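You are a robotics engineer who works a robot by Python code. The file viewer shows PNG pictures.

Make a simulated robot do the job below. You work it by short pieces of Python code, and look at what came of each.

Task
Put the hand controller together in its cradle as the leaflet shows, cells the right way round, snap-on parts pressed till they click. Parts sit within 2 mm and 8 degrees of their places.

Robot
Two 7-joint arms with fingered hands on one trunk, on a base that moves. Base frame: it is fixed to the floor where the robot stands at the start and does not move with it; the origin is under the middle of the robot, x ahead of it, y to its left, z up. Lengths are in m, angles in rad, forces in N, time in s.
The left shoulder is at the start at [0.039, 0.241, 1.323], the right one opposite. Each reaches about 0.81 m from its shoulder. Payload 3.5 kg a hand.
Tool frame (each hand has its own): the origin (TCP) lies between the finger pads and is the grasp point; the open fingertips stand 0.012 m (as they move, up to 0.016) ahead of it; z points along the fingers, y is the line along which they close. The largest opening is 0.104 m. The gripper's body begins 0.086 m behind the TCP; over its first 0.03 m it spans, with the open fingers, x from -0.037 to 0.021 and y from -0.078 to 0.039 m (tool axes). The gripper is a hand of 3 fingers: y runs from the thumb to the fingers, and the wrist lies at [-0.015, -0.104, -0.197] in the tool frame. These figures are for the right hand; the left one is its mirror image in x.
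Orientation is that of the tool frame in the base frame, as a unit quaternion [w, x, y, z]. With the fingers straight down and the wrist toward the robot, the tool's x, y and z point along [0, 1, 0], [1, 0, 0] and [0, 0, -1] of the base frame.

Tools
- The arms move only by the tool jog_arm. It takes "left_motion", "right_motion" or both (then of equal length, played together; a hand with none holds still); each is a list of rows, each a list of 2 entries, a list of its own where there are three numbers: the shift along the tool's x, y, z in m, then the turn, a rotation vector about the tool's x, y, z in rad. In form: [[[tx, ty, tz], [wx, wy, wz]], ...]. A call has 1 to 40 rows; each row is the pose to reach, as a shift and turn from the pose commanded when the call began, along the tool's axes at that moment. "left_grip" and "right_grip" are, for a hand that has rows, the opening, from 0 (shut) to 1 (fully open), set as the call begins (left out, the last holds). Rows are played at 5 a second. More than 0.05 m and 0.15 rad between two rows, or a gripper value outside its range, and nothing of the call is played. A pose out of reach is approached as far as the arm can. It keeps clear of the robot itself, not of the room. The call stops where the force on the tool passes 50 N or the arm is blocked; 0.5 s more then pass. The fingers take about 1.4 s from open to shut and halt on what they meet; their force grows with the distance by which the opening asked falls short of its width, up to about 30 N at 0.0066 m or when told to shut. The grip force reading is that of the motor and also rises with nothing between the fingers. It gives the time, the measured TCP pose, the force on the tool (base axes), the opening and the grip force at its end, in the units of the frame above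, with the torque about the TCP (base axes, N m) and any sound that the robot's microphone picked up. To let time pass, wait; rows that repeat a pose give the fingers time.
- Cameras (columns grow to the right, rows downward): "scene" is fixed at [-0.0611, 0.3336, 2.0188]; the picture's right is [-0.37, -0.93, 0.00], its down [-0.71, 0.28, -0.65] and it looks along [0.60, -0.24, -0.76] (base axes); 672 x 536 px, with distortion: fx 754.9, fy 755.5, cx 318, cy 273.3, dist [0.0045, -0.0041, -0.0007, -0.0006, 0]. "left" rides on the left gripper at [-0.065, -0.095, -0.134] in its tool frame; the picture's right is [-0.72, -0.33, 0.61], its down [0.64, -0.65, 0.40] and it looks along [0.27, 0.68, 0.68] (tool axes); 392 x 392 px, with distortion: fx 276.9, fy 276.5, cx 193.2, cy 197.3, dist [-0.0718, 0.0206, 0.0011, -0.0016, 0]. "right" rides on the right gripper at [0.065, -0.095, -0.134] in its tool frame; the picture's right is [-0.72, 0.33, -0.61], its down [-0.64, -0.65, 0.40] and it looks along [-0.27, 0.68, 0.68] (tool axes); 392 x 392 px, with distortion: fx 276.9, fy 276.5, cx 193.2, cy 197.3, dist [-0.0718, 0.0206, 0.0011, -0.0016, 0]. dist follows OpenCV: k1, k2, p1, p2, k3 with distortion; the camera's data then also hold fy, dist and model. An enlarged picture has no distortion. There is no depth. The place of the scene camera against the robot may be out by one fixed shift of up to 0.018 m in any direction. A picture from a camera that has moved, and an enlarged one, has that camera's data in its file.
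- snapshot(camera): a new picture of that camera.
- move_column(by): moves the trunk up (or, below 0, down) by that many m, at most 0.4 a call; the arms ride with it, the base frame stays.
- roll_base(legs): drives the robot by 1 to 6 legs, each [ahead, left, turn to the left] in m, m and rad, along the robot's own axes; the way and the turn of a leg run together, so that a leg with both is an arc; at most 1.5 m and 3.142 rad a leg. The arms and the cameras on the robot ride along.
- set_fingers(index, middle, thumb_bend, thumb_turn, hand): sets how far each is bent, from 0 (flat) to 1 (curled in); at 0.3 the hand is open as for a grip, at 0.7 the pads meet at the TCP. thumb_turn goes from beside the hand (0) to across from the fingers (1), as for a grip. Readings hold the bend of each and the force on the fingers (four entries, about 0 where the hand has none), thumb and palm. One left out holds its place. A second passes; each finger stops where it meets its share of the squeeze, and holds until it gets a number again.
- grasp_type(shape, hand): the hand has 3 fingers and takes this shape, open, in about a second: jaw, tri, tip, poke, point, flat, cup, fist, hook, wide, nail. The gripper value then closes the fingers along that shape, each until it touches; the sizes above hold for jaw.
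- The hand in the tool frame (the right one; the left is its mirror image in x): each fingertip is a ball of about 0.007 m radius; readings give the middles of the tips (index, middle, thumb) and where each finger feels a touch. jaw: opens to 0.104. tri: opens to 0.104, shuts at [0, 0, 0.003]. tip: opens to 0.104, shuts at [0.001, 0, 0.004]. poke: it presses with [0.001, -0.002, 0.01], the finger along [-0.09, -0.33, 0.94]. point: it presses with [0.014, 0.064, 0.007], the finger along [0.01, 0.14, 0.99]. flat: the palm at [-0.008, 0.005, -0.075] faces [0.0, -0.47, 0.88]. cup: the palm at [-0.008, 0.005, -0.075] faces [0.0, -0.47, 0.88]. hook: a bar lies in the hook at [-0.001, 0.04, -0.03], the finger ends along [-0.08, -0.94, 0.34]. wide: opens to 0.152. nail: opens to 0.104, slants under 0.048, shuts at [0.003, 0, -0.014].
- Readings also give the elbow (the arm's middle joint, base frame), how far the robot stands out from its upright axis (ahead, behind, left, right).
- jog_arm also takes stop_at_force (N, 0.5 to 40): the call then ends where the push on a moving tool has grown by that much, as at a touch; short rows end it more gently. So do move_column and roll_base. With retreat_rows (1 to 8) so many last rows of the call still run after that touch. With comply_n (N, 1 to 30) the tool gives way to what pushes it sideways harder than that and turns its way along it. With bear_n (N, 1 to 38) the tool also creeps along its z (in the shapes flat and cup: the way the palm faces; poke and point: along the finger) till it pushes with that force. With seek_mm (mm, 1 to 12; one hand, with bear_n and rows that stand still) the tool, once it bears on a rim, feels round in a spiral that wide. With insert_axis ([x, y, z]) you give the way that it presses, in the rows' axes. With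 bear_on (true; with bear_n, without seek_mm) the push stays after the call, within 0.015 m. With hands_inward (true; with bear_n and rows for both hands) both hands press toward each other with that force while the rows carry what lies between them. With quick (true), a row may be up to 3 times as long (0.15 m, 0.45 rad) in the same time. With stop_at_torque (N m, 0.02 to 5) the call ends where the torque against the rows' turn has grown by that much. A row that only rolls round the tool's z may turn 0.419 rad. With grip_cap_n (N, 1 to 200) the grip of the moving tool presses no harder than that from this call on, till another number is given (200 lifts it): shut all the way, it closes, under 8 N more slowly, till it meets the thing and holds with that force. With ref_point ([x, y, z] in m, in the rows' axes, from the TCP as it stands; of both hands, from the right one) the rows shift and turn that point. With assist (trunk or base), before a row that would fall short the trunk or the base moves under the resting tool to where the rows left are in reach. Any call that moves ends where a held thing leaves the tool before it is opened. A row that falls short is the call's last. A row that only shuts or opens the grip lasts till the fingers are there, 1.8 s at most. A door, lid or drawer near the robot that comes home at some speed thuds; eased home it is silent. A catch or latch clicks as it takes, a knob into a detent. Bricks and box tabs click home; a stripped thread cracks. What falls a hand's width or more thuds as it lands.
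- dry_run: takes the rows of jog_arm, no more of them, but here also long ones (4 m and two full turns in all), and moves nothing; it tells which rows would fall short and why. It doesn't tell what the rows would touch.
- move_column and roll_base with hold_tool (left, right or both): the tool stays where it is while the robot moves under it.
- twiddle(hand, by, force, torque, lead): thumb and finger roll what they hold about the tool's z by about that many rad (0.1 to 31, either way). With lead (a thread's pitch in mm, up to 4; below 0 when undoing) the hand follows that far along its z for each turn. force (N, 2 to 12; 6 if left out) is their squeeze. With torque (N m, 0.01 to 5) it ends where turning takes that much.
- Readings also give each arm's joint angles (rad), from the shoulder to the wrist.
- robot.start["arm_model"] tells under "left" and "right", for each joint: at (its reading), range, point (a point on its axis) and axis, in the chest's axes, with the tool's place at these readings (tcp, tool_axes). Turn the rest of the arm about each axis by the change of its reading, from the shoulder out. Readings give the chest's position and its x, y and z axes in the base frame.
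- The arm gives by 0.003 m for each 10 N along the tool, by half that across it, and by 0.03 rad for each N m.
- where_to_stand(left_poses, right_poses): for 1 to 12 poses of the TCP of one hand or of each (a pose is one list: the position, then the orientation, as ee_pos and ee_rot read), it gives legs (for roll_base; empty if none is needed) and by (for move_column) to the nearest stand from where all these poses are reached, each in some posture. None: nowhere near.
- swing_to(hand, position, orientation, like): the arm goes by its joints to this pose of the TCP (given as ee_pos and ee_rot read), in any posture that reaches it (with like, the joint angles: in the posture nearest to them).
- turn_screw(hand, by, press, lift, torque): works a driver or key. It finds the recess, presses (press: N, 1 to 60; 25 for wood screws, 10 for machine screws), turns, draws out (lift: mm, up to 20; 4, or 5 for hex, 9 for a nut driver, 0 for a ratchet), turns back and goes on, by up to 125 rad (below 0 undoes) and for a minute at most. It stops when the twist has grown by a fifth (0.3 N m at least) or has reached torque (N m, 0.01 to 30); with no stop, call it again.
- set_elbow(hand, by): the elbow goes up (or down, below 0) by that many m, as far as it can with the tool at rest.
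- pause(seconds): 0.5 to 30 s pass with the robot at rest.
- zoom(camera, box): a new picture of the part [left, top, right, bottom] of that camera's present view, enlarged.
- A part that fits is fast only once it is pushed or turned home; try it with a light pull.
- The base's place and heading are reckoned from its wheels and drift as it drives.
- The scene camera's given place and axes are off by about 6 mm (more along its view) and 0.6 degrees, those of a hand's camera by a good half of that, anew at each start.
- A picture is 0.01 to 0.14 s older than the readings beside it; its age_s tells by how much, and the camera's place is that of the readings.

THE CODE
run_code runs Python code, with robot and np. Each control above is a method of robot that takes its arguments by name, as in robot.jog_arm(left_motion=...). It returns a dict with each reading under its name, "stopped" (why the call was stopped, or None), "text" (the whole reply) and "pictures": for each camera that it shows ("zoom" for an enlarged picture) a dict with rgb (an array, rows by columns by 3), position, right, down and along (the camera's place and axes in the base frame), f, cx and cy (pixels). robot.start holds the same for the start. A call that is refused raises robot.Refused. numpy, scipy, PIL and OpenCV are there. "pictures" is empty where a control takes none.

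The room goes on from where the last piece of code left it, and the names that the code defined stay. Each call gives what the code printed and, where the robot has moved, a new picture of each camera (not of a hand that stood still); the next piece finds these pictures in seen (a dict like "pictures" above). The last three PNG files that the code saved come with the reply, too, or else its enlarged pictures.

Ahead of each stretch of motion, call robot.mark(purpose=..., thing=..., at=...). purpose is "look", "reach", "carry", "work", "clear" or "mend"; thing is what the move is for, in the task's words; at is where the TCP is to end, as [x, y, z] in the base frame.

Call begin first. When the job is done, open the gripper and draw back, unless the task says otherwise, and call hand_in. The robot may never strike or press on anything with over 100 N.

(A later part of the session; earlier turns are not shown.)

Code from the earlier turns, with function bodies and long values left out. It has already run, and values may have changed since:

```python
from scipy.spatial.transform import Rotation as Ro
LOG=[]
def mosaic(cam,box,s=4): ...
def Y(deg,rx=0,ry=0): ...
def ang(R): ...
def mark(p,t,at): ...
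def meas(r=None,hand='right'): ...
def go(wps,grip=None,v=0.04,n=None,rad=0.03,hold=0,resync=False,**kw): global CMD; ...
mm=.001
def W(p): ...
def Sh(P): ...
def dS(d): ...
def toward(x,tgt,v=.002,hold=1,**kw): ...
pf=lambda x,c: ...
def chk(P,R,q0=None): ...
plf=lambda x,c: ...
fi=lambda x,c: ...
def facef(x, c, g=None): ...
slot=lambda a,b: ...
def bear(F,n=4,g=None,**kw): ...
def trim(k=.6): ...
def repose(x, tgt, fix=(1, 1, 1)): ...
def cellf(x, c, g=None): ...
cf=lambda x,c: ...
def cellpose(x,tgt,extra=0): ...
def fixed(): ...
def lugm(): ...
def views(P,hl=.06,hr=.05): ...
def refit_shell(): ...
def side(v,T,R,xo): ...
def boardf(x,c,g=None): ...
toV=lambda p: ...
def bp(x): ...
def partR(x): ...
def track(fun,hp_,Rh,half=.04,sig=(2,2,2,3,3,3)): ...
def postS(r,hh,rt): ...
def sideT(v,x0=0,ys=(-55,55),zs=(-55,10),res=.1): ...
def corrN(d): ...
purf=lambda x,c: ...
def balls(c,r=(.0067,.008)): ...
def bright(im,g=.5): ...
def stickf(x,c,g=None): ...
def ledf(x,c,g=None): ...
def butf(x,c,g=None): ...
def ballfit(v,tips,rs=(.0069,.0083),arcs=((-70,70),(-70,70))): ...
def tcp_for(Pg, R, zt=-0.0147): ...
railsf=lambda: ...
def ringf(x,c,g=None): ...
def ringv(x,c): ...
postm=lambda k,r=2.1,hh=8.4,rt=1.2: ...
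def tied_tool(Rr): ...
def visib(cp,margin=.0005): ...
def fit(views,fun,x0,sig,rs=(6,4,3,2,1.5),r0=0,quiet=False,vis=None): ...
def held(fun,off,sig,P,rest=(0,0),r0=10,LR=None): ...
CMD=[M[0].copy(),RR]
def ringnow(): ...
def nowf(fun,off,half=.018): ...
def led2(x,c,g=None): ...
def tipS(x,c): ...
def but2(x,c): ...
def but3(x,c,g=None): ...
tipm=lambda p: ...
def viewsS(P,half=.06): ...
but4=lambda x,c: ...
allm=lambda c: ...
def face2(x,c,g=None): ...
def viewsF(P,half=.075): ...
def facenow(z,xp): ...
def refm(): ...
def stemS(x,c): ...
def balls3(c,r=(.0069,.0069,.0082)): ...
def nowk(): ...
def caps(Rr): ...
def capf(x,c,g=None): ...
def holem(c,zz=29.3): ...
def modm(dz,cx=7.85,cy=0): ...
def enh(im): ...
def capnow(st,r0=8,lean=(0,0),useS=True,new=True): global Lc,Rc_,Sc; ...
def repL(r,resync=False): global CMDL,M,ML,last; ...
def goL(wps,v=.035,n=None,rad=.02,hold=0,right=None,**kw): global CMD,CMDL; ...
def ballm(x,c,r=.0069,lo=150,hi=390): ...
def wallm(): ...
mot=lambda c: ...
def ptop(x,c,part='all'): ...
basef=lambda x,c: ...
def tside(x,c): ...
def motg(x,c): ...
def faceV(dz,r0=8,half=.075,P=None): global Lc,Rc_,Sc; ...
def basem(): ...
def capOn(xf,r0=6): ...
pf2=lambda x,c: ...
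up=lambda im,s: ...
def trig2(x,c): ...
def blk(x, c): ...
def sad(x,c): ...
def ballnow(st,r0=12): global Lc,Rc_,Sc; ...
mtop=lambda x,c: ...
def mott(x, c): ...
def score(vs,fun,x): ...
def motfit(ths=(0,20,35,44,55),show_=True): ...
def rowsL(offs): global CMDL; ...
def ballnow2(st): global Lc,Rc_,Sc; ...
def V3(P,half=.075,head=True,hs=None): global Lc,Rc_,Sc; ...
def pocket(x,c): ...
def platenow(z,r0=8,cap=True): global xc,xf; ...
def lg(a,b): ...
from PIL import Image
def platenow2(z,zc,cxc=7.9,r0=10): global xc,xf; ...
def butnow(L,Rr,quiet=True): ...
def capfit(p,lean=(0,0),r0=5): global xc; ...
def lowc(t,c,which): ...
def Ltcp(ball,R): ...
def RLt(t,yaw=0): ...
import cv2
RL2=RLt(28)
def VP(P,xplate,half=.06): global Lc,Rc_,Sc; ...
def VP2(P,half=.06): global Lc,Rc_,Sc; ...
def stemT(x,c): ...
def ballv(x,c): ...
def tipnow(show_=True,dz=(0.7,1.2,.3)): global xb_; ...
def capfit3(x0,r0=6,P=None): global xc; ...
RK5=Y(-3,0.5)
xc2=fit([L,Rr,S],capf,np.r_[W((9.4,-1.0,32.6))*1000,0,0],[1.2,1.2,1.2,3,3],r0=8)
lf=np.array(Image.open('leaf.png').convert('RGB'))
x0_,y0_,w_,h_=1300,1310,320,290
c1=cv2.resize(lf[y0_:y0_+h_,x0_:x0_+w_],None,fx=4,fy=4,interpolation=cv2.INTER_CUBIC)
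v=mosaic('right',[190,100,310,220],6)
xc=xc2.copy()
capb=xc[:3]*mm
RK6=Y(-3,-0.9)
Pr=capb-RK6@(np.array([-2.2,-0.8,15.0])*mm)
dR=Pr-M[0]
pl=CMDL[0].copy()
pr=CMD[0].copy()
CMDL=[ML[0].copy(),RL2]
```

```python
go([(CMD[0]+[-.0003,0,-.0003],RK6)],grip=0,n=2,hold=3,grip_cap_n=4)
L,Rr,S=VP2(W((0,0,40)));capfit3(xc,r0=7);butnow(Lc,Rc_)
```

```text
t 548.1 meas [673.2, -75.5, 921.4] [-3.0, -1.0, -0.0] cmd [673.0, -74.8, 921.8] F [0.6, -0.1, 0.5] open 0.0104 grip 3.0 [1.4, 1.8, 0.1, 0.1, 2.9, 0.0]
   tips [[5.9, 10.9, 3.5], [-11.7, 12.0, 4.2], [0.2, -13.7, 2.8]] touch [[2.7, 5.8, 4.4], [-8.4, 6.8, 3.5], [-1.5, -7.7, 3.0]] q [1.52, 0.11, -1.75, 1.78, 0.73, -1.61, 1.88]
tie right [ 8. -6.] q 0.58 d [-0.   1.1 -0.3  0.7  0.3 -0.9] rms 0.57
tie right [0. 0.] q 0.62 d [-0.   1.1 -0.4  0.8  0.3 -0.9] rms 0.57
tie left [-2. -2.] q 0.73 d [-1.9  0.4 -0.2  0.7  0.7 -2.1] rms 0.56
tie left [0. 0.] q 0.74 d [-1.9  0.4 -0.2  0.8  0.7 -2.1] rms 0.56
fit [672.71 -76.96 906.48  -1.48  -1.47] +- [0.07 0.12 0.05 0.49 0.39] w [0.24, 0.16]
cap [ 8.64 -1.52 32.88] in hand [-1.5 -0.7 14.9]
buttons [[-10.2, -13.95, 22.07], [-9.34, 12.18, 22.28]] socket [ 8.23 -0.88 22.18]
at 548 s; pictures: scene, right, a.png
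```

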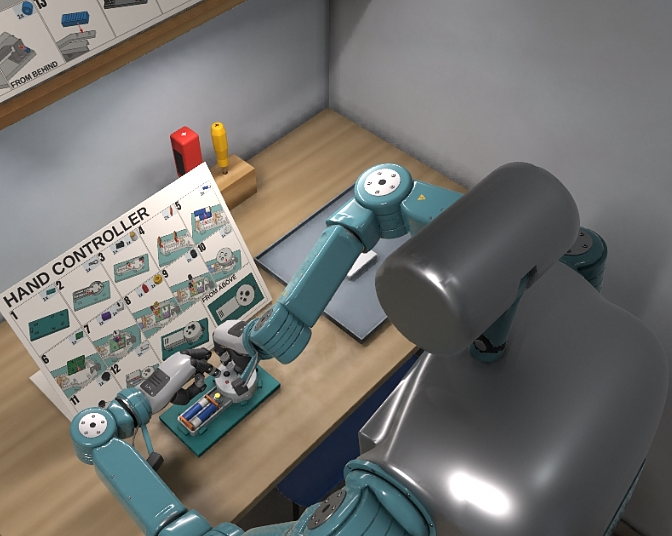

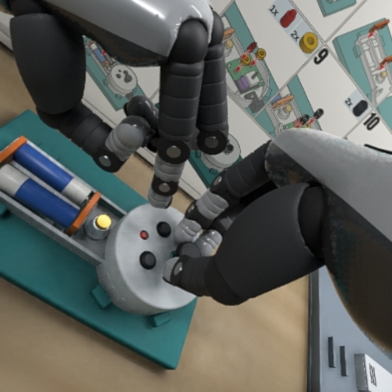

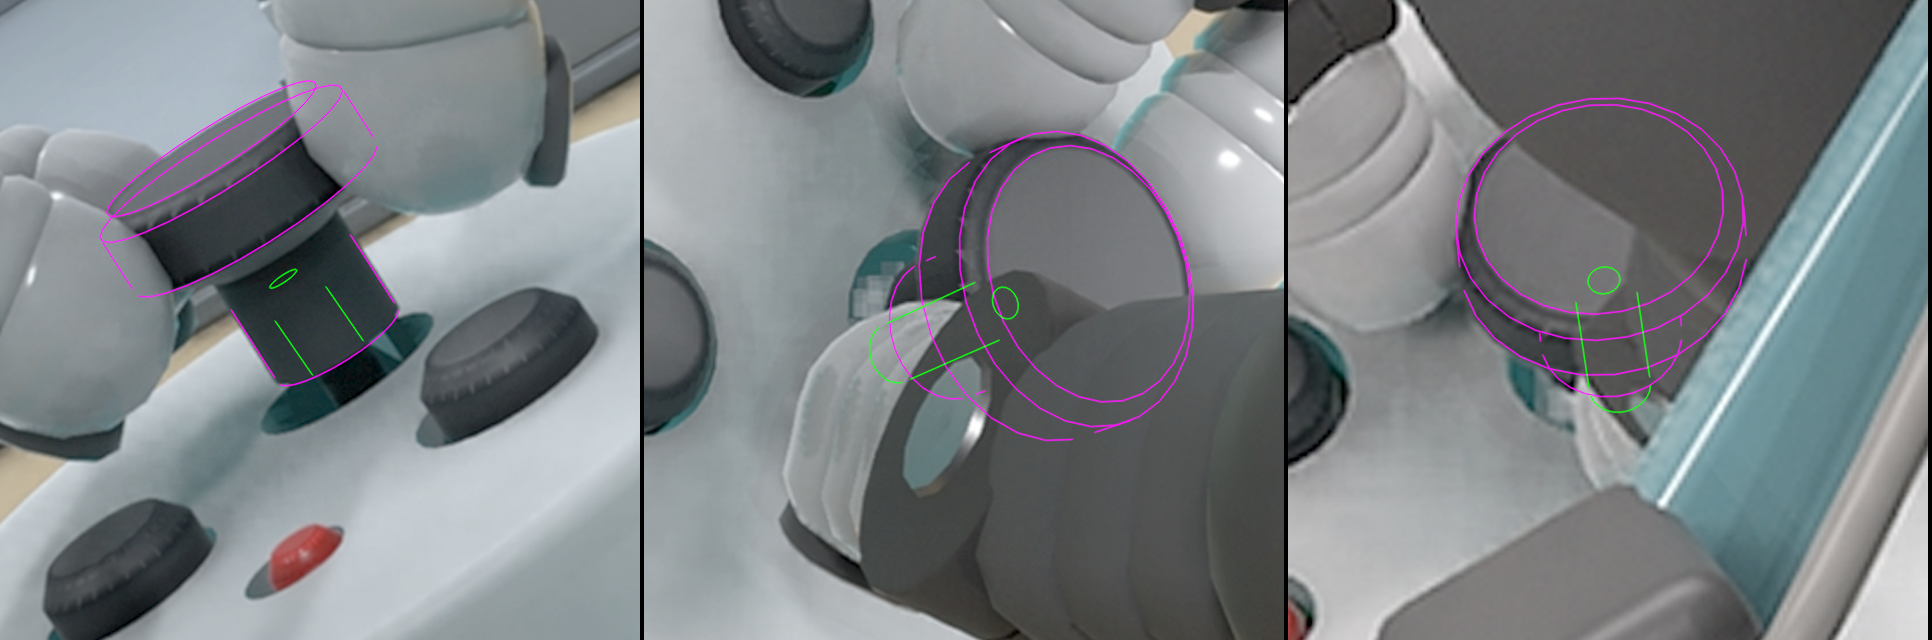

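```python
go([(CMD[0]+[.0008,.0006,.0006],RK6),(CMD[0]+[.0008,.0006,.0022],RK6)],n=4,rad=.0003,hold=2)
L,Rr,S=VP2(W((0,0,40)));capfit3(np.r_[W((8.2,-1,34.6))*1000,0,0],r0=9);butnow(Lc,Rc_)
```

```text
t 549.4 meas [674.6, -74.9, 922.6] [-3.1, -1.0, -0.1] cmd [673.8, -74.2, 924.0] F [-0.1, -0.0, -0.4] open 0.012 grip 3.9 [2.0, 1.9, 0.0, 0.0, 3.4, 0.0]
   tips [[5.9, 10.9, 3.5], [-11.7, 12.0, 4.2], [0.2, -13.7, 2.8]] touch [[3.1, 6.5, 3.6], [-7.8, 7.8, 3.7], [-0.9, -8.2, 2.7]] q [1.52, 0.1, -1.75, 1.77, 0.73, -1.61, 1.88]
tie right [12. -5.] q 0.56 d [-0.4  0.9 -0.7  0.8  0.4 -0.9] rms 0.59
tie right [0. 0.] q 0.63 d [-0.4  0.9 -0.7  0.8  0.4 -0.8] rms 0.59
tie left [-3. -1.] q 0.79 d [-1.9  0.6 -0.1  1.2  1.2 -2. ] rms 0.54
tie left [0. 0.] q 0.80 d [-1.9  0.6 -0.1  1.3  1.2 -2. ] rms 0.54
fit [673.42 -76.1  908.07   0.49  -1.4 ] +- [0.07 0.12 0.05 0.5  0.4 ] w [0.25, 0.16]
cap [ 7.78 -0.8  34.47] in hand [-1.2 -1.4 14.5]
buttons [[-10.72, -13.6, 22.04], [-9.62, 12.6, 22.08]] socket [ 7.83 -0.5  22.06]
at 549 s; pictures: scene, a.png
```

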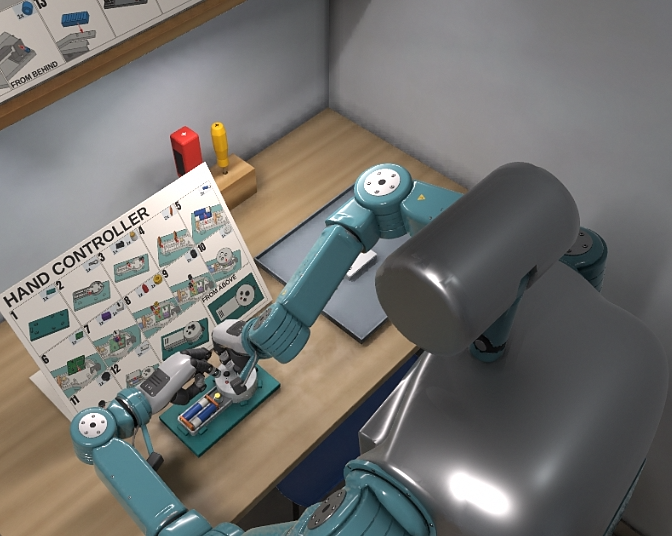

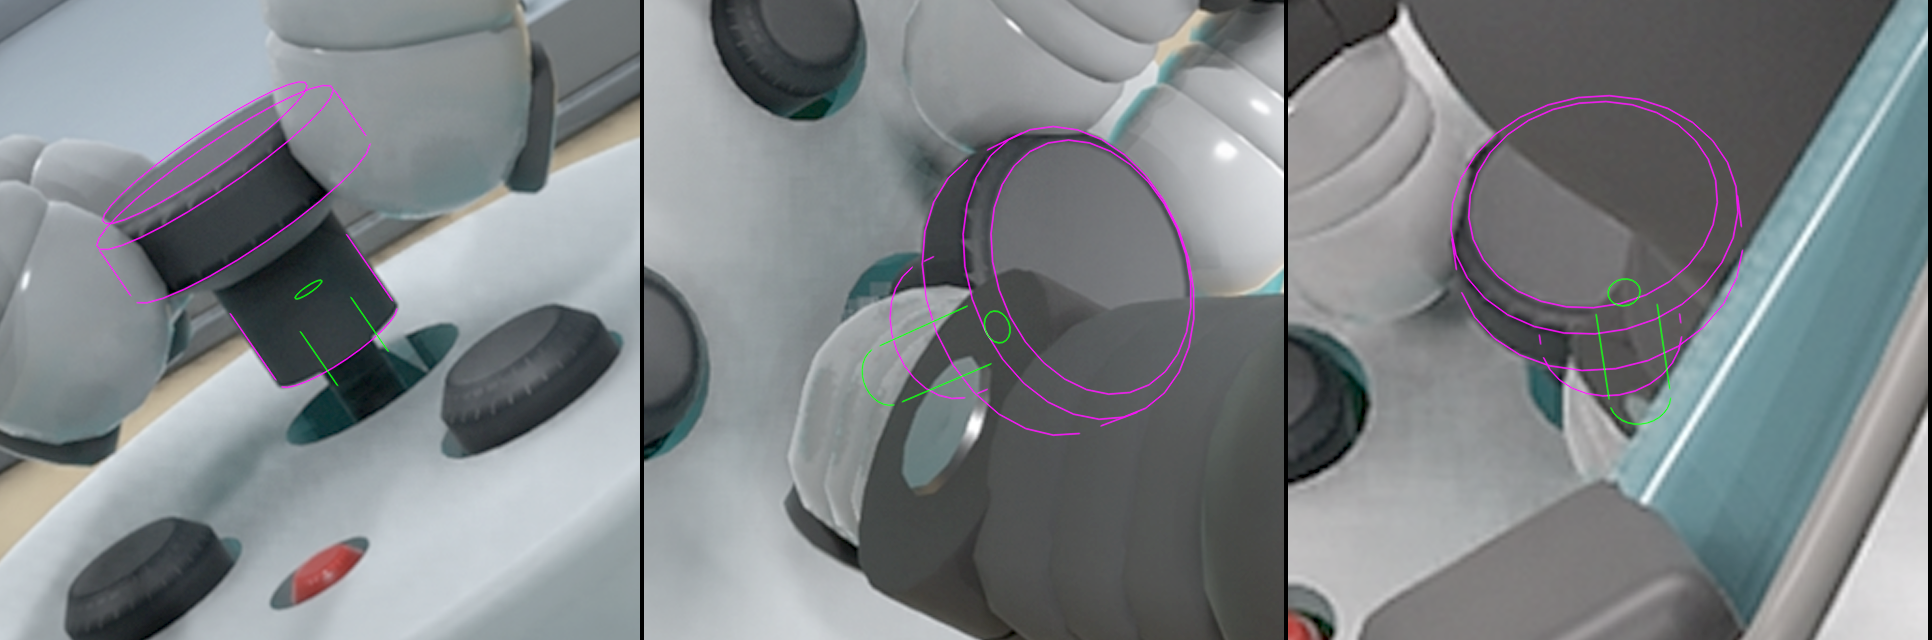

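```python
RK7=Ro.from_rotvec(np.radians([-1.2,-0.4,0])).as_matrix()@Y(-7,-0.9)
ihc=M[1].T@(xc[:3]*mm-M[0])
p=CMD[0].copy();dd_=-(RK7@ihc-CMD[1]@ihc)
go([(p+[0,0,.0045],RK6),(p+[0,0,.0095]+dd_,RK7)],grip=0,n=6,rad=.001,hold=1,grip_cap_n=6)
L,Rr,S=VP2(W((0,0,40)))
xst2=fit([L,Rr],stemT,np.r_[W((7.9,-.8,38.2))*1000,0,0],[1.,1.,.5,2,2],r0=6,vis=visib(caps(Rr)));print('stem top',Sh(xst2[:3]*mm).round(2))
capfit3(np.r_[(M[0]+M[1]@ihc)*1000,0,0],r0=8);butnow(Lc,Rc_)
```

```text
t 550.9 meas [674.5, -74.9, 932.0] [-7.0, -1.1, -1.2] cmd [673.8, -74.0, 933.5] F [-1.0, -0.7, 0.0] open 0.0101 grip 5.9 [2.2, 3.2, 0.0, 0.1, 5.7, 0.1]
   tips [[6.0, 10.9, 4.3], [-11.7, 12.0, 4.2], [0.2, -13.7, 2.8]] touch [[3.5, 6.3, 3.8], [-8.6, 8.5, 4.2], [-1.2, -7.6, 3.3]] q [1.52, 0.07, -1.73, 1.74, 0.76, -1.68, 1.91]
tie right [12. -8.] q 0.56 d [-1.   0.2 -1.5  0.6  1.1 -1.4] rms 0.56
tie right [0. 0.] q 0.66 d [-1.   0.2 -1.4  0.7  1.1 -1.3] rms 0.56
tie left [-3. -1.] q 0.82 d [-1.9  0.3 -0.1  1.4  1.2 -2. ] rms 0.55
tie left [0. 0.] q 0.83 d [-1.9  0.3 -0.1  1.4  1.2 -2. ] rms 0.55
fit [673.33 -76.33 911.92   0.25   0.31] +- [0.11 0.37 0.11 0.98 1.61] w [0.68, 0.11]
stem top [ 8.01 -0.9  38.32]
fit [673.25 -77.09 916.76  -0.14   0.13] +- [0.07 0.12 0.05 0.5  0.39] w [0.23, 0.15]
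cap [ 8.78 -0.98 43.16] in hand [-2.  -1.3 15.3]
buttons [[-10.17, -13.43, 21.83], [-9.57, 12.5, 21.9]] socket [ 8.13 -0.47 21.86]
at 551 s; pictures: scene, right, a.png
```

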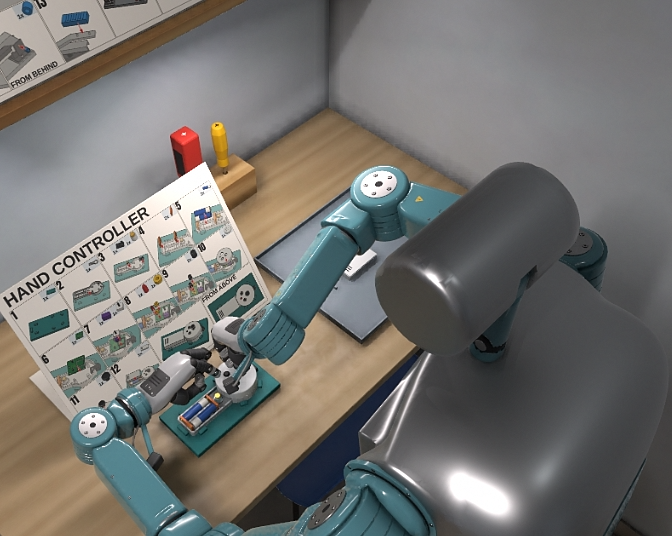

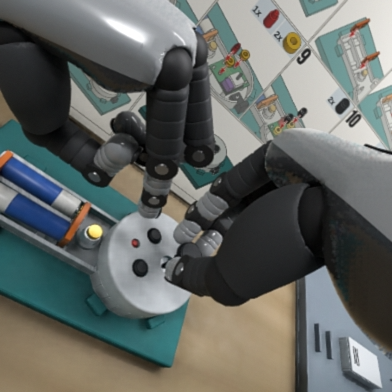

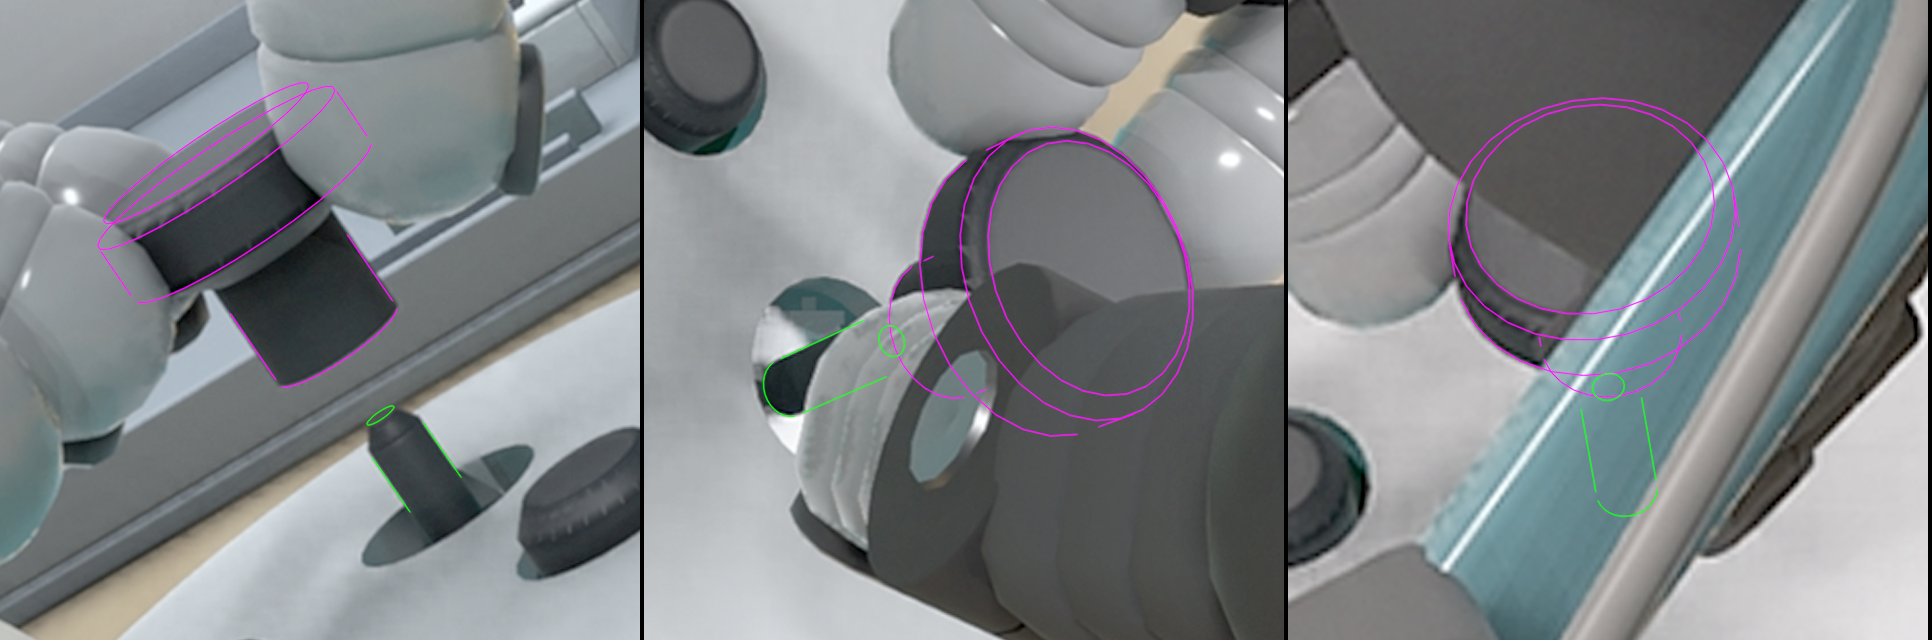

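```python
ihc=M[1].T@(xc[:3]*mm-M[0]);p=CMD[0].copy()
mark('carry','thumb cap',M[0]+dS((-.7,0,-10)))
go([(p+dS((-.65,.1,-1.8)),RK7),(p+dS((-.65,.1,-4.3)),RK7)],n=4,rad=.001,hold=1)
L,Rr,S=VP2(W((0,0,40)))
capfit3(np.r_[(M[0]+M[1]@ihc)*1000,0,0],r0=8)
```

```text
t 552.0 meas [673.8, -73.5, 928.1] [-7.1, -1.2, -1.3] cmd [673.9, -73.4, 929.2] F [0.6, 0.1, 0.3] open 0.01 grip 6.1 [2.2, 3.1, 0.0, 0.0, 5.6, 0.1]
   tips [[6.0, 10.9, 4.3], [-11.7, 12.0, 4.2], [0.2, -13.7, 2.8]] touch [[3.1, 5.7, 4.2], [-8.6, 7.9, 3.6], [-1.0, -8.3, 2.4]] q [1.52, 0.07, -1.73, 1.74, 0.76, -1.68, 1.91]
tie right [ 7. -7.] q 0.61 d [ 0.   0.3 -0.4  0.7  0.5 -1.2] rms 0.59
tie right [0. 0.] q 0.64 d [ 0.   0.3 -0.4  0.5  0.5 -1.2] rms 0.59
tie left [-3. -1.] q 0.82 d [-1.9  0.4 -0.1  1.3  1.3 -1.9] rms 0.55
tie left [0. 0.] q 0.82 d [-1.9  0.5 -0.   1.4  1.2 -1.9] rms 0.55
fit [672.76 -76.07 913.29  -0.78  -0.08] +- [0.08 0.15 0.06 0.49 0.44] w [0.2, 0.14]
cap [ 7.75 -1.47 39.69] in hand [-2.3 -1.  14.9]
at 552 s; pictures: scene, right, a.png
```

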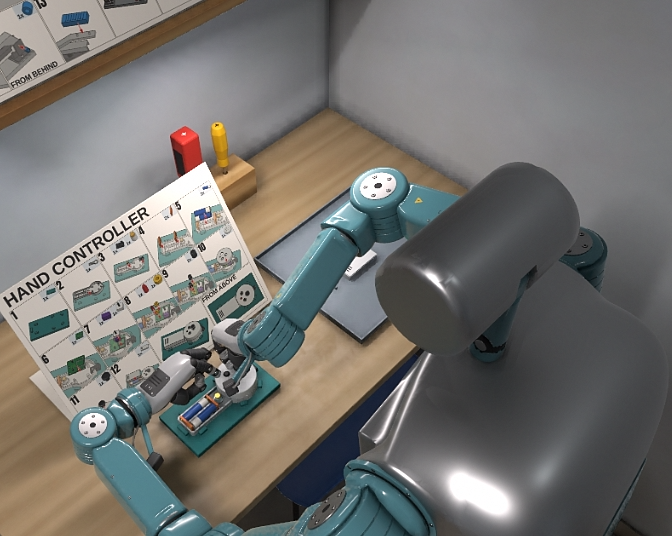

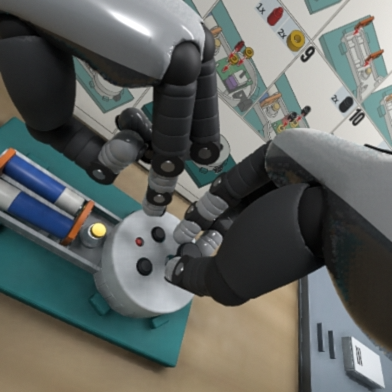

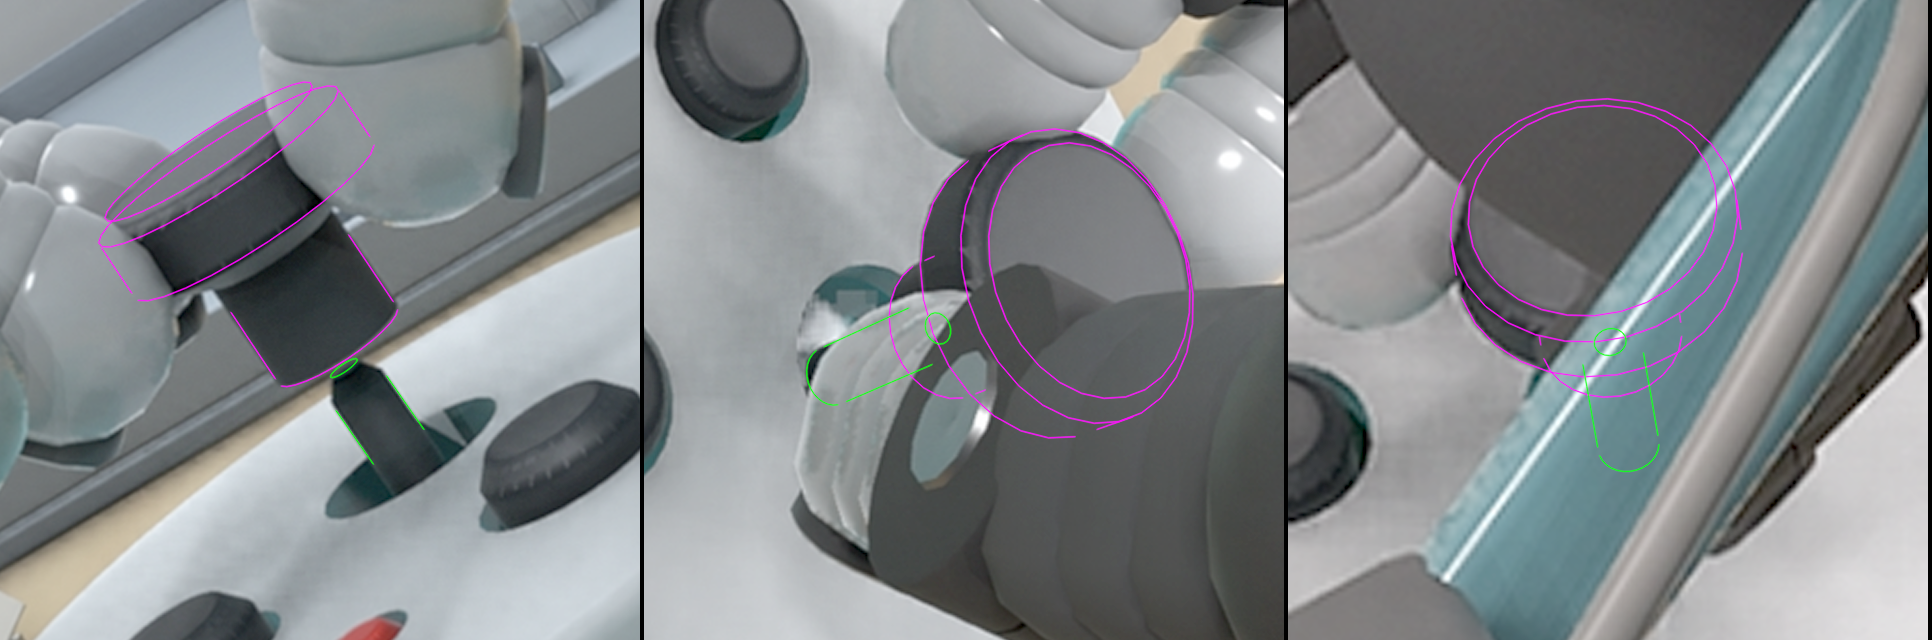

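```python
p=CMD[0].copy()
go([(p+dS((.4,.7,-1.0)),RK7),(p+dS((.4,.7,-6.3)),RK7)],n=8,rad=.0005,hold=3)
L,Rr,S=VP2(W((0,0,40)))
capfit3(np.r_[W((8.2,-.8,33.5))*1000,0,0],r0=8);butnow(Lc,Rc_)
```

```text
t 554.3 meas [675.1, -74.1, 922.1] [-7.1, -1.2, -1.2] cmd [674.6, -73.8, 922.9] F [-0.3, 0.1, -0.2] open 0.01 grip 6.3 [2.2, 3.2, 0.0, 0.0, 5.6, 0.0]
   tips [[6.0, 10.9, 4.3], [-11.7, 12.0, 4.2], [0.2, -13.7, 2.8]] touch [[3.6, 5.9, 3.9], [-9.5, 8.4, 3.8], [-1.9, -7.8, 2.8]] q [1.51, 0.07, -1.74, 1.73, 0.74, -1.67, 1.91]
tie right [  9. -10.] q 0.56 d [-0.8  0.  -0.4  0.1  0.5 -1.2] rms 0.58
tie right [0. 0.] q 0.64 d [-0.8  0.  -0.4  0.2  0.4 -1.2] rms 0.56
tie left [-2. -2.] q 0.76 d [-1.9  0.5 -0.1  0.7  1.5 -1.9] rms 0.55
tie left [1. 0.] q 0.77 d [-1.9  0.6 -0.1  0.7  1.5 -2. ] rms 0.55
fit [673.81 -76.7  907.14  -0.68   0.13] +- [0.08 0.15 0.05 0.52 0.4 ] w [0.23, 0.12]
cap [ 8.39 -0.42 33.54] in hand [-2.5 -1.3 15. ]
buttons [[-10.15, -13.55, 21.9], [-9.21, 12.69, 21.86]] socket [ 8.32 -0.43 21.88]
at 554 s; pictures: scene, right, a.png
```

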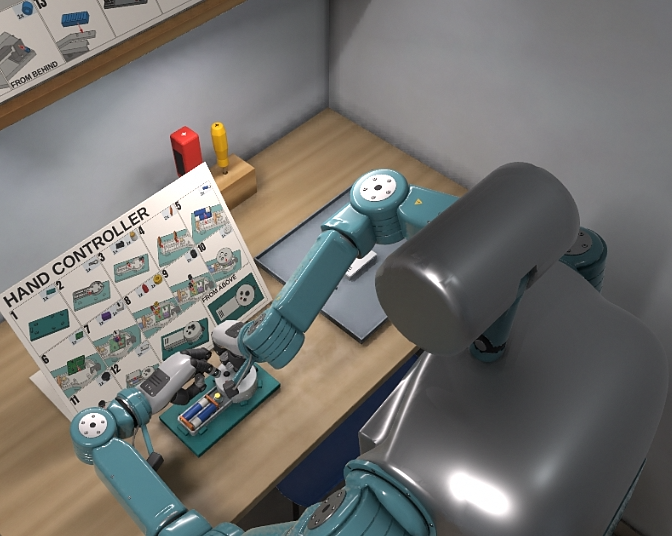

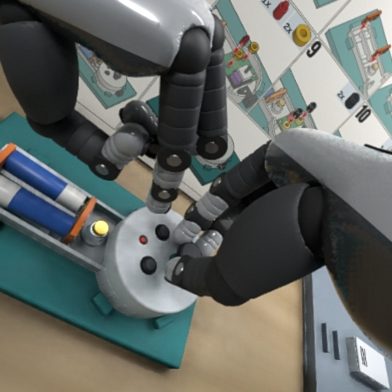

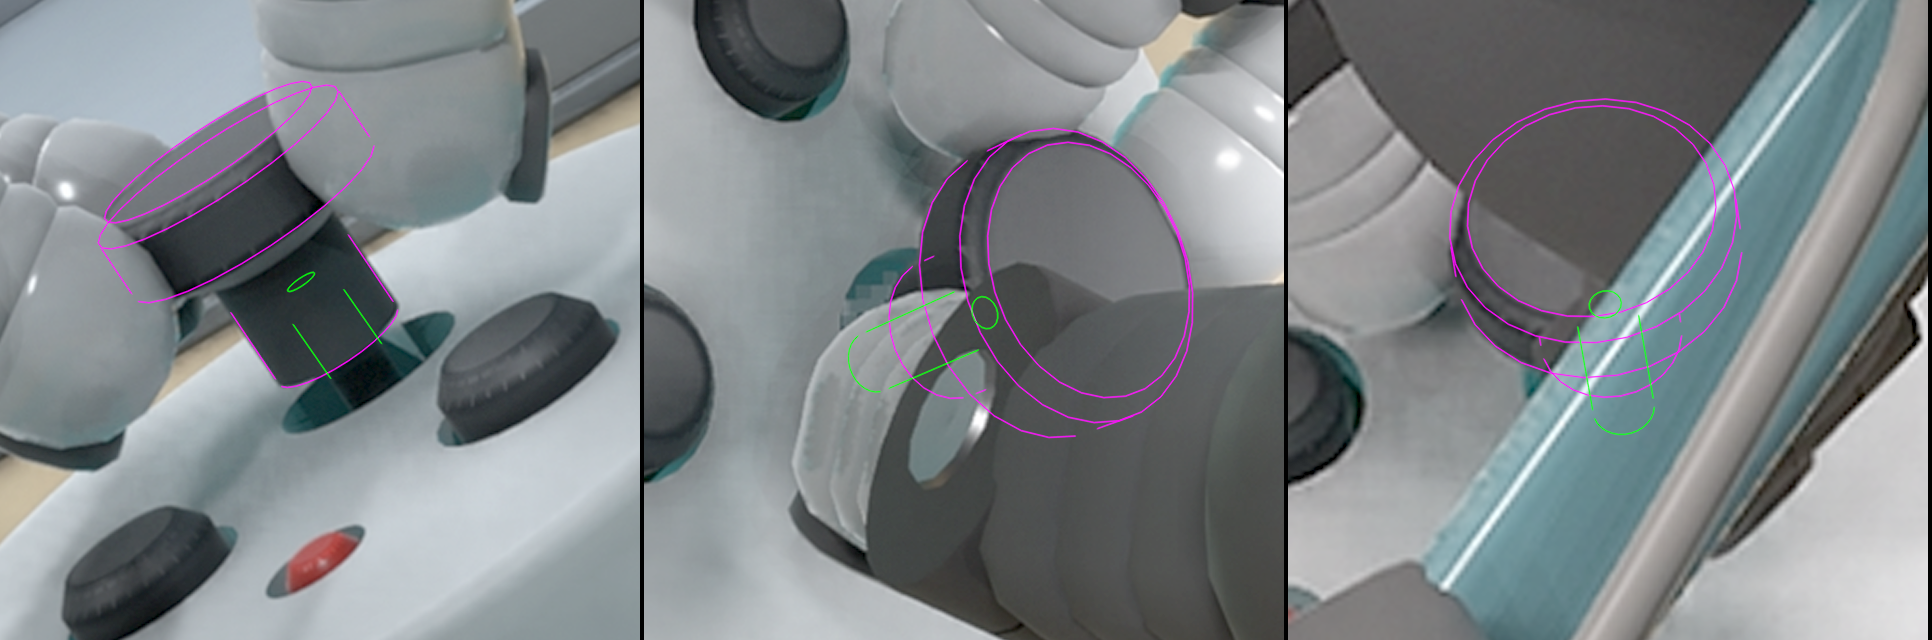

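```python
from scipy import ndimage as ndi
g4=cv2.resize(lf[y0_:y0_+h_,x0_:x0_+w_],None,fx=4,fy=4,interpolation=cv2.INTER_CUBIC).astype(float).mean(2)
def blob(seed,th):
    lab,n=ndi.label(g4<th);m=lab==lab[seed[1],seed[0]];m=ndi.binary_fill_holes(m)
    cs,_=cv2.findContours(m.astype(np.uint8),cv2.RETR_EXTERNAL,cv2.CHAIN_APPROX_NONE);e=cv2.fitEllipse(max(cs,key=len))
    return np.round([e[0][0],e[0][1],e[1][0],e[1][1],e[2]],1)
for th in (50,60,75):
    print(th,'cap',blob((631,328),th),'b1',blob((384,475),th),'b2',blob((488,259),th))
for x in (531,631,384,488):
    pr_=g4[:,x-3:x+4].mean(1)
    from scipy.signal import find_peaks
    mn,_=find_peaks(-pr_,prominence=18);mx,_=find_peaks(pr_,prominence=25)
    print(x,'dark',mn.tolist(),'light',mx.tolist())
for y in (421,):
    pr_=g4[y-3:y+4].mean(0);mn,_=find_peaks(-pr_,prominence=18);print(y,mn.tolist())
c2=cv2.resize(lf[1400:1680,130:430],None,fx=4,fy=4,interpolation=cv2.INTER_CUBIC);Image.fromarray(c2).save('b.png')
```

```text
50 cap [629.7 322.2 133.  167.4  92.7] b1 [380.1 466.7  63.8  77.  103.1] b2 [486.9 251.5  62.6  85.3  84.8]
60 cap [627.6 320.2 136.2 175.5 101. ] b1 [382.8 465.7  64.8  88.2  87.2] b2 [486.9 251.4  63.7  90.4  87. ]
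75 cap [629.5 318.5 139.6 187.7  96.9] b1 [376.7 489.5 108.  123.5  69.8] b2 [479.4 273.4 104.2 122.2  60.6]
531 dark [111, 209, 236, 287, 344, 388, 731, 857, 986] light [99, 123, 220, 249, 306, 364, 720, 742, 871, 1141]
631 dark [119, 232, 259, 382, 403, 432, 455, 490, 722, 744, 848, 977] light [104, 134, 394, 412, 444, 479, 509, 732, 863]
384 dark [133, 439, 493, 517, 540, 713, 838, 964, 1116] light [120, 146, 506, 528, 559, 721, 851, 979]
488 dark [113, 136, 226, 279, 303, 326, 730, 751, 855, 982, 1143] light [100, 126, 291, 314, 343, 739, 968, 1129]
421 [108, 594, 676, 735, 951, 978]
at 554 s; pictures: b.png
```

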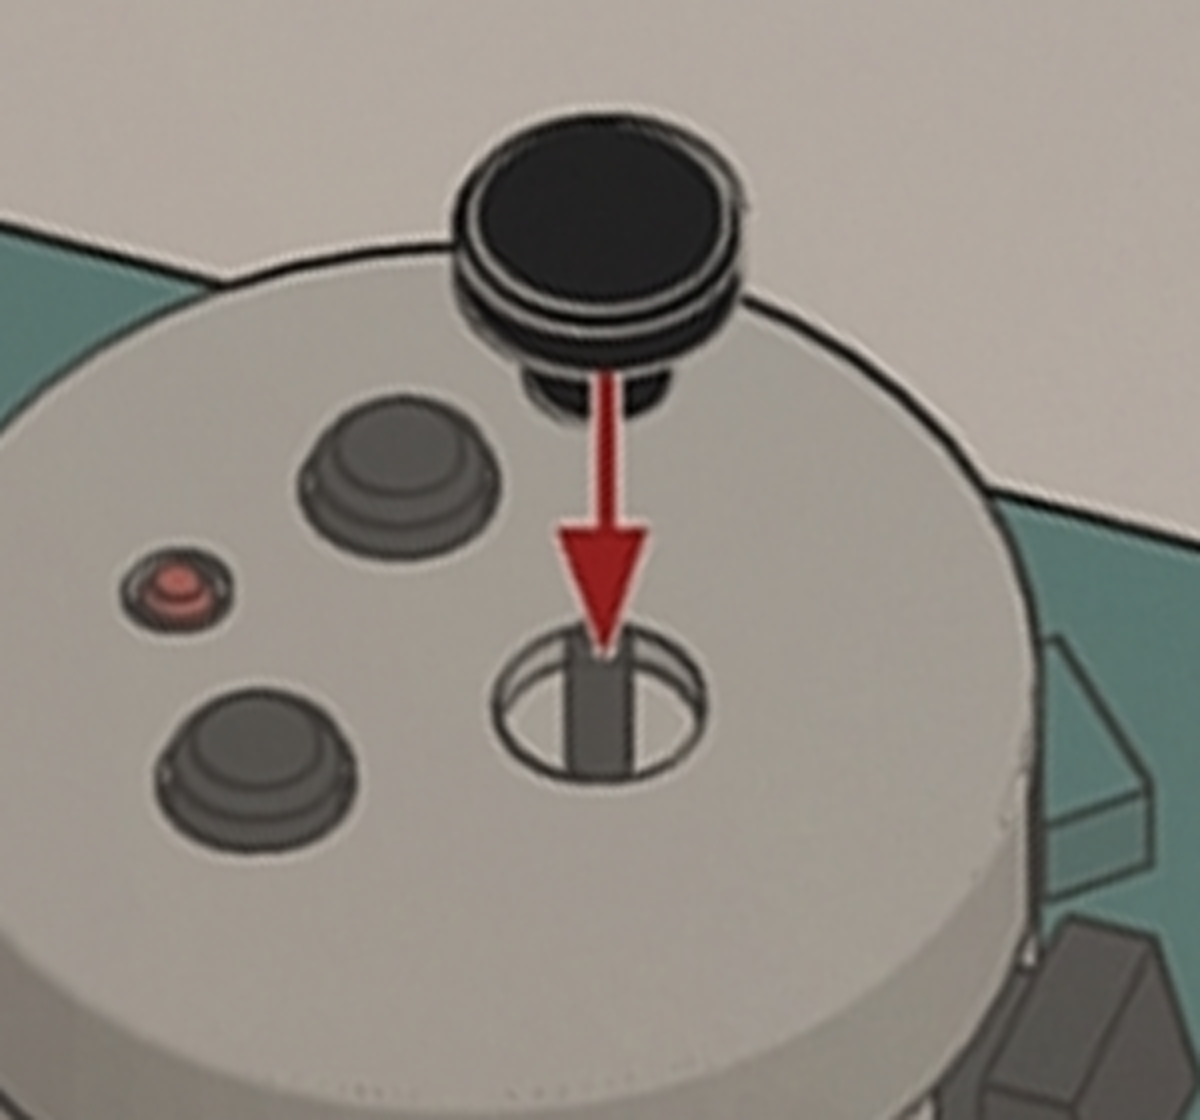

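```python
for i in range(204,232):
    r=LOG[i];P,R,al=meas(r,'right')
    tt=[np.round(Sh(P+R@np.array(t)),1).tolist() for t in (r.get('right_touch') or []) if t is not None]
    tp=[np.round(Sh(P+R@np.array(t)),1).tolist() for t in r['right_fingertips']]
    print(i,r['t'],ang(R),np.round(Sh(P),1),'Fz',round(r['right_wrist_force'][2],1),'touch',tt,'thumb',tp[2],r.get('heard',''))
for k in ('PK','PK2','PKc','xk','offK','GK','tipT','capS','xf2'):
    v=globals()[k];print(k,v if not hasattr(v,'shape') else np.round(v,4))
```

```text
204 370.4 [-2.4  -2.36 -0.46] [287.5  24.2  33.2] Fz 1.3 touch [[284.6, 31.1, 29.6], [295.6, 30.7, 29.3], [288.1, 15.1, 30.3]] thumb [286.4, 9.4, 29.6] 
205 374.2 [-2.48 -2.51 -0.38] [ 4.9 -1.2 57.1] Fz 0.0 touch [[1.5, 5.9, 53.4], [13.1, 5.3, 52.7], [5.1, -10.9, 54.2]] thumb [3.8, -16.0, 53.4] 
206 375.8 [-2.47 -2.52 -0.31] [ 6.9  0.2 50.2] Fz 0.5 touch [[3.5, 6.9, 46.1], [15.3, 6.5, 46.8], [7.7, -8.7, 46.8]] thumb [5.8, -14.6, 46.5] 
207 377.1 [-2.48 -2.51 -0.29] [ 6.7  0.2 48.8] Fz 1.3 touch [[3.4, 7.4, 44.4], [14.3, 7.2, 45.7], [8.1, -8.8, 46.2]] thumb [5.6, -14.6, 45.1] 
208 378.1 [-2.47 -2.64 -0.27] [ 6.5  0.2 46. ] Fz 4.6 touch [[3.7, 7.6, 42.3], [14.3, 7.2, 42.3], [7.2, -8.4, 41.7]] thumb [5.4, -14.6, 42.3] 
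209 379.1 [-2.41 -2.64 -0.28] [ 6.1  0.1 45.9] Fz 5.8 touch [[3.2, 6.4, 42.4], [15.2, 5.8, 41.9], [7.1, -8.8, 42.4]] thumb [5.1, -13.1, 42.4] 
210 381.4 [-2.49 -2.51 -0.31] [ 6.2  0.1 46.3] Fz 0.5 touch [] thumb [5.2, -20.6, 41.7] snap
211 383.2 [-2.54 -2.5  -0.31] [ 7.7 14.9 56.7] Fz -0.1 touch [] thumb [6.7, -5.8, 52.1] 
212 384.8 [-2.48 -2.42 -0.18] [ 7.6 15.  55.5] Fz 9.2 touch [[3.5, -8.2, 42.3]] thumb [6.7, -4.1, 51.7] pop
213 386.7 [-2.48 -2.52 -0.3 ] [ 7.3 15.1 56.1] Fz -0.2 touch [] thumb [6.7, -6.1, 52.0] 
214 388.6 [-2.47 -2.48 -0.3 ] [ 5.6 -0.2 48.3] Fz 0.1 touch [] thumb [4.6, -22.9, 44.2] 
215 390.4 [-2.46 -2.52 -0.29] [ 5.6 -0.1 48.3] Fz 0.1 touch [[4.3, 5.7, 45.2], [13.4, 7.6, 45.0], [5.4, -8.7, 45.0]] thumb [4.9, -14.2, 44.8] 
216 391.9 [-2.42 -2.51 -0.29] [ 5.5 -0.1 50.8] Fz -0.9 touch [[3.6, 6.7, 47.1], [13.8, 6.1, 46.8], [5.9, -9.2, 47.6]] thumb [4.9, -14.2, 47.4] 
217 393.4 [-2.5  -2.54 -0.35] [ 6.   0.5 48.6] Fz 2.2 touch [[5.0, 6.9, 44.8], [15.1, 6.3, 44.4], [7.1, -8.9, 45.1]] thumb [5.4, -13.6, 45.2] 
218 394.4 [-2.47 -2.55 -0.35] [ 5.8  0.3 47.6] Fz 2.9 touch [[3.9, 5.0, 43.4], [14.4, 7.4, 43.5], [5.8, -8.4, 44.0]] thumb [5.2, -13.7, 44.2] 
219 395.4 [-2.5  -2.57 -0.35] [ 5.6  0.4 47.3] Fz 3.8 touch [[3.4, 6.0, 43.7], [13.4, 6.9, 43.5], [6.4, -8.2, 43.8]] thumb [4.9, -13.6, 43.8] 
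220 396.7 [-2.46 -2.56 -0.34] [ 5.7  0.6 47.4] Fz 5.7 touch [[3.9, 5.4, 43.8], [14.1, 7.2, 43.6], [5.8, -8.6, 44.6]] thumb [5.0, -13.4, 44.0] 
221 399.1 [-2.46 -2.49 -0.31] [ 6.1  0.8 45.9] Fz -0.4 touch [] thumb [5.9, -18.6, 42.0] 
222 399.8 [-2.4  -2.54 -0.33] [ 6.5  0.1 48.4] Fz -1.2 touch [] thumb [6.3, -19.3, 44.6] 
223 401.4 [-2.48 -2.49 -0.31] [ 6.6  0.1 48.3] Fz -0.4 touch [[4.8, 7.5, 44.4], [15.4, 8.8, 44.7], [8.1, -7.4, 44.2]] thumb [5.8, -11.4, 44.2] 
224 403.2 [-2.5  -2.52 -0.35] [ 5.7 -0.2 50.7] Fz -1.0 touch [[3.6, 7.7, 47.8], [14.1, 9.3, 47.3], [6.7, -7.6, 47.0]] thumb [5.7, -13.1, 46.8] 
225 404.6 [-2.46 -2.54 -0.35] [ 8.1 -0.6 51. ] Fz -0.7 touch [[6.4, 6.5, 46.4], [16.7, 8.0, 46.3], [8.4, -7.3, 46.2]] thumb [6.3, -13.1, 47.2] 
226 405.9 [-2.48 -2.5  -0.29] [ 9.3 -0.1 50.6] Fz -0.1 touch [[7.4, 7.4, 45.4], [17.2, 8.5, 46.2], [9.9, -6.5, 46.6]] thumb [8.7, -13.0, 45.5] 
227 407.4 [-2.45 -2.51 -0.33] [ 6.5 -1.  49.6] Fz -0.8 touch [[5.2, 6.1, 46.4], [16.2, 7.3, 46.4], [7.3, -7.4, 44.9]] thumb [6.1, -14.5, 46.5] 
228 408.9 [-2.48 -2.56 -0.34] [ 5.9 -0.2 50.6] Fz -1.0 touch [[3.6, 7.4, 47.2], [15.9, 8.5, 47.0], [6.4, -7.5, 47.4]] thumb [3.9, -11.7, 47.3] 
229 410.2 [-2.49 -2.56 -0.32] [ 5.1 -0.1 48.6] Fz 1.3 touch [[3.3, 6.9, 44.2], [15.0, 9.6, 45.4], [5.6, -7.4, 44.3]] thumb [3.1, -11.6, 45.4] 
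230 411.9 [-2.45 -2.62 -0.29] [ 4.3 -0.2 47.3] Fz 6.1 touch [[2.4, 6.8, 44.5], [13.8, 8.6, 44.9], [4.6, -7.4, 44.1]] thumb [3.8, -12.4, 43.3] 
231 412.9 [-2.48 -2.5  -0.3 ] [ 5.3 -0.5 46.4] Fz 1.2 touch [] thumb [4.4, -21.0, 43.0] 
PK [ 0.7135 -0.4992  0.865 ]
PK2 [0.7   0.165 0.915]
PKc [ 8.1264  0.5936 17.201 ]
xk [ 712.0611 -497.4354  865.2      -0.       -0.        4.4715    3.
    8.8676    9.5936   13.9384    8.66     14.0681]
offK [-0.0009 -0.0012  0.0146]
GK [-0.0019  0.0022  0.0035]
tipT [ 0.0004 -0.0215  0.0025]
capS [62.2857  0.1071 64.0462]
xf2 [ 674.2684 -121.3841  946.4168   -1.5754    0.4143   -0.5631]
at 554 s; pictures: none, as the robot has not moved
```

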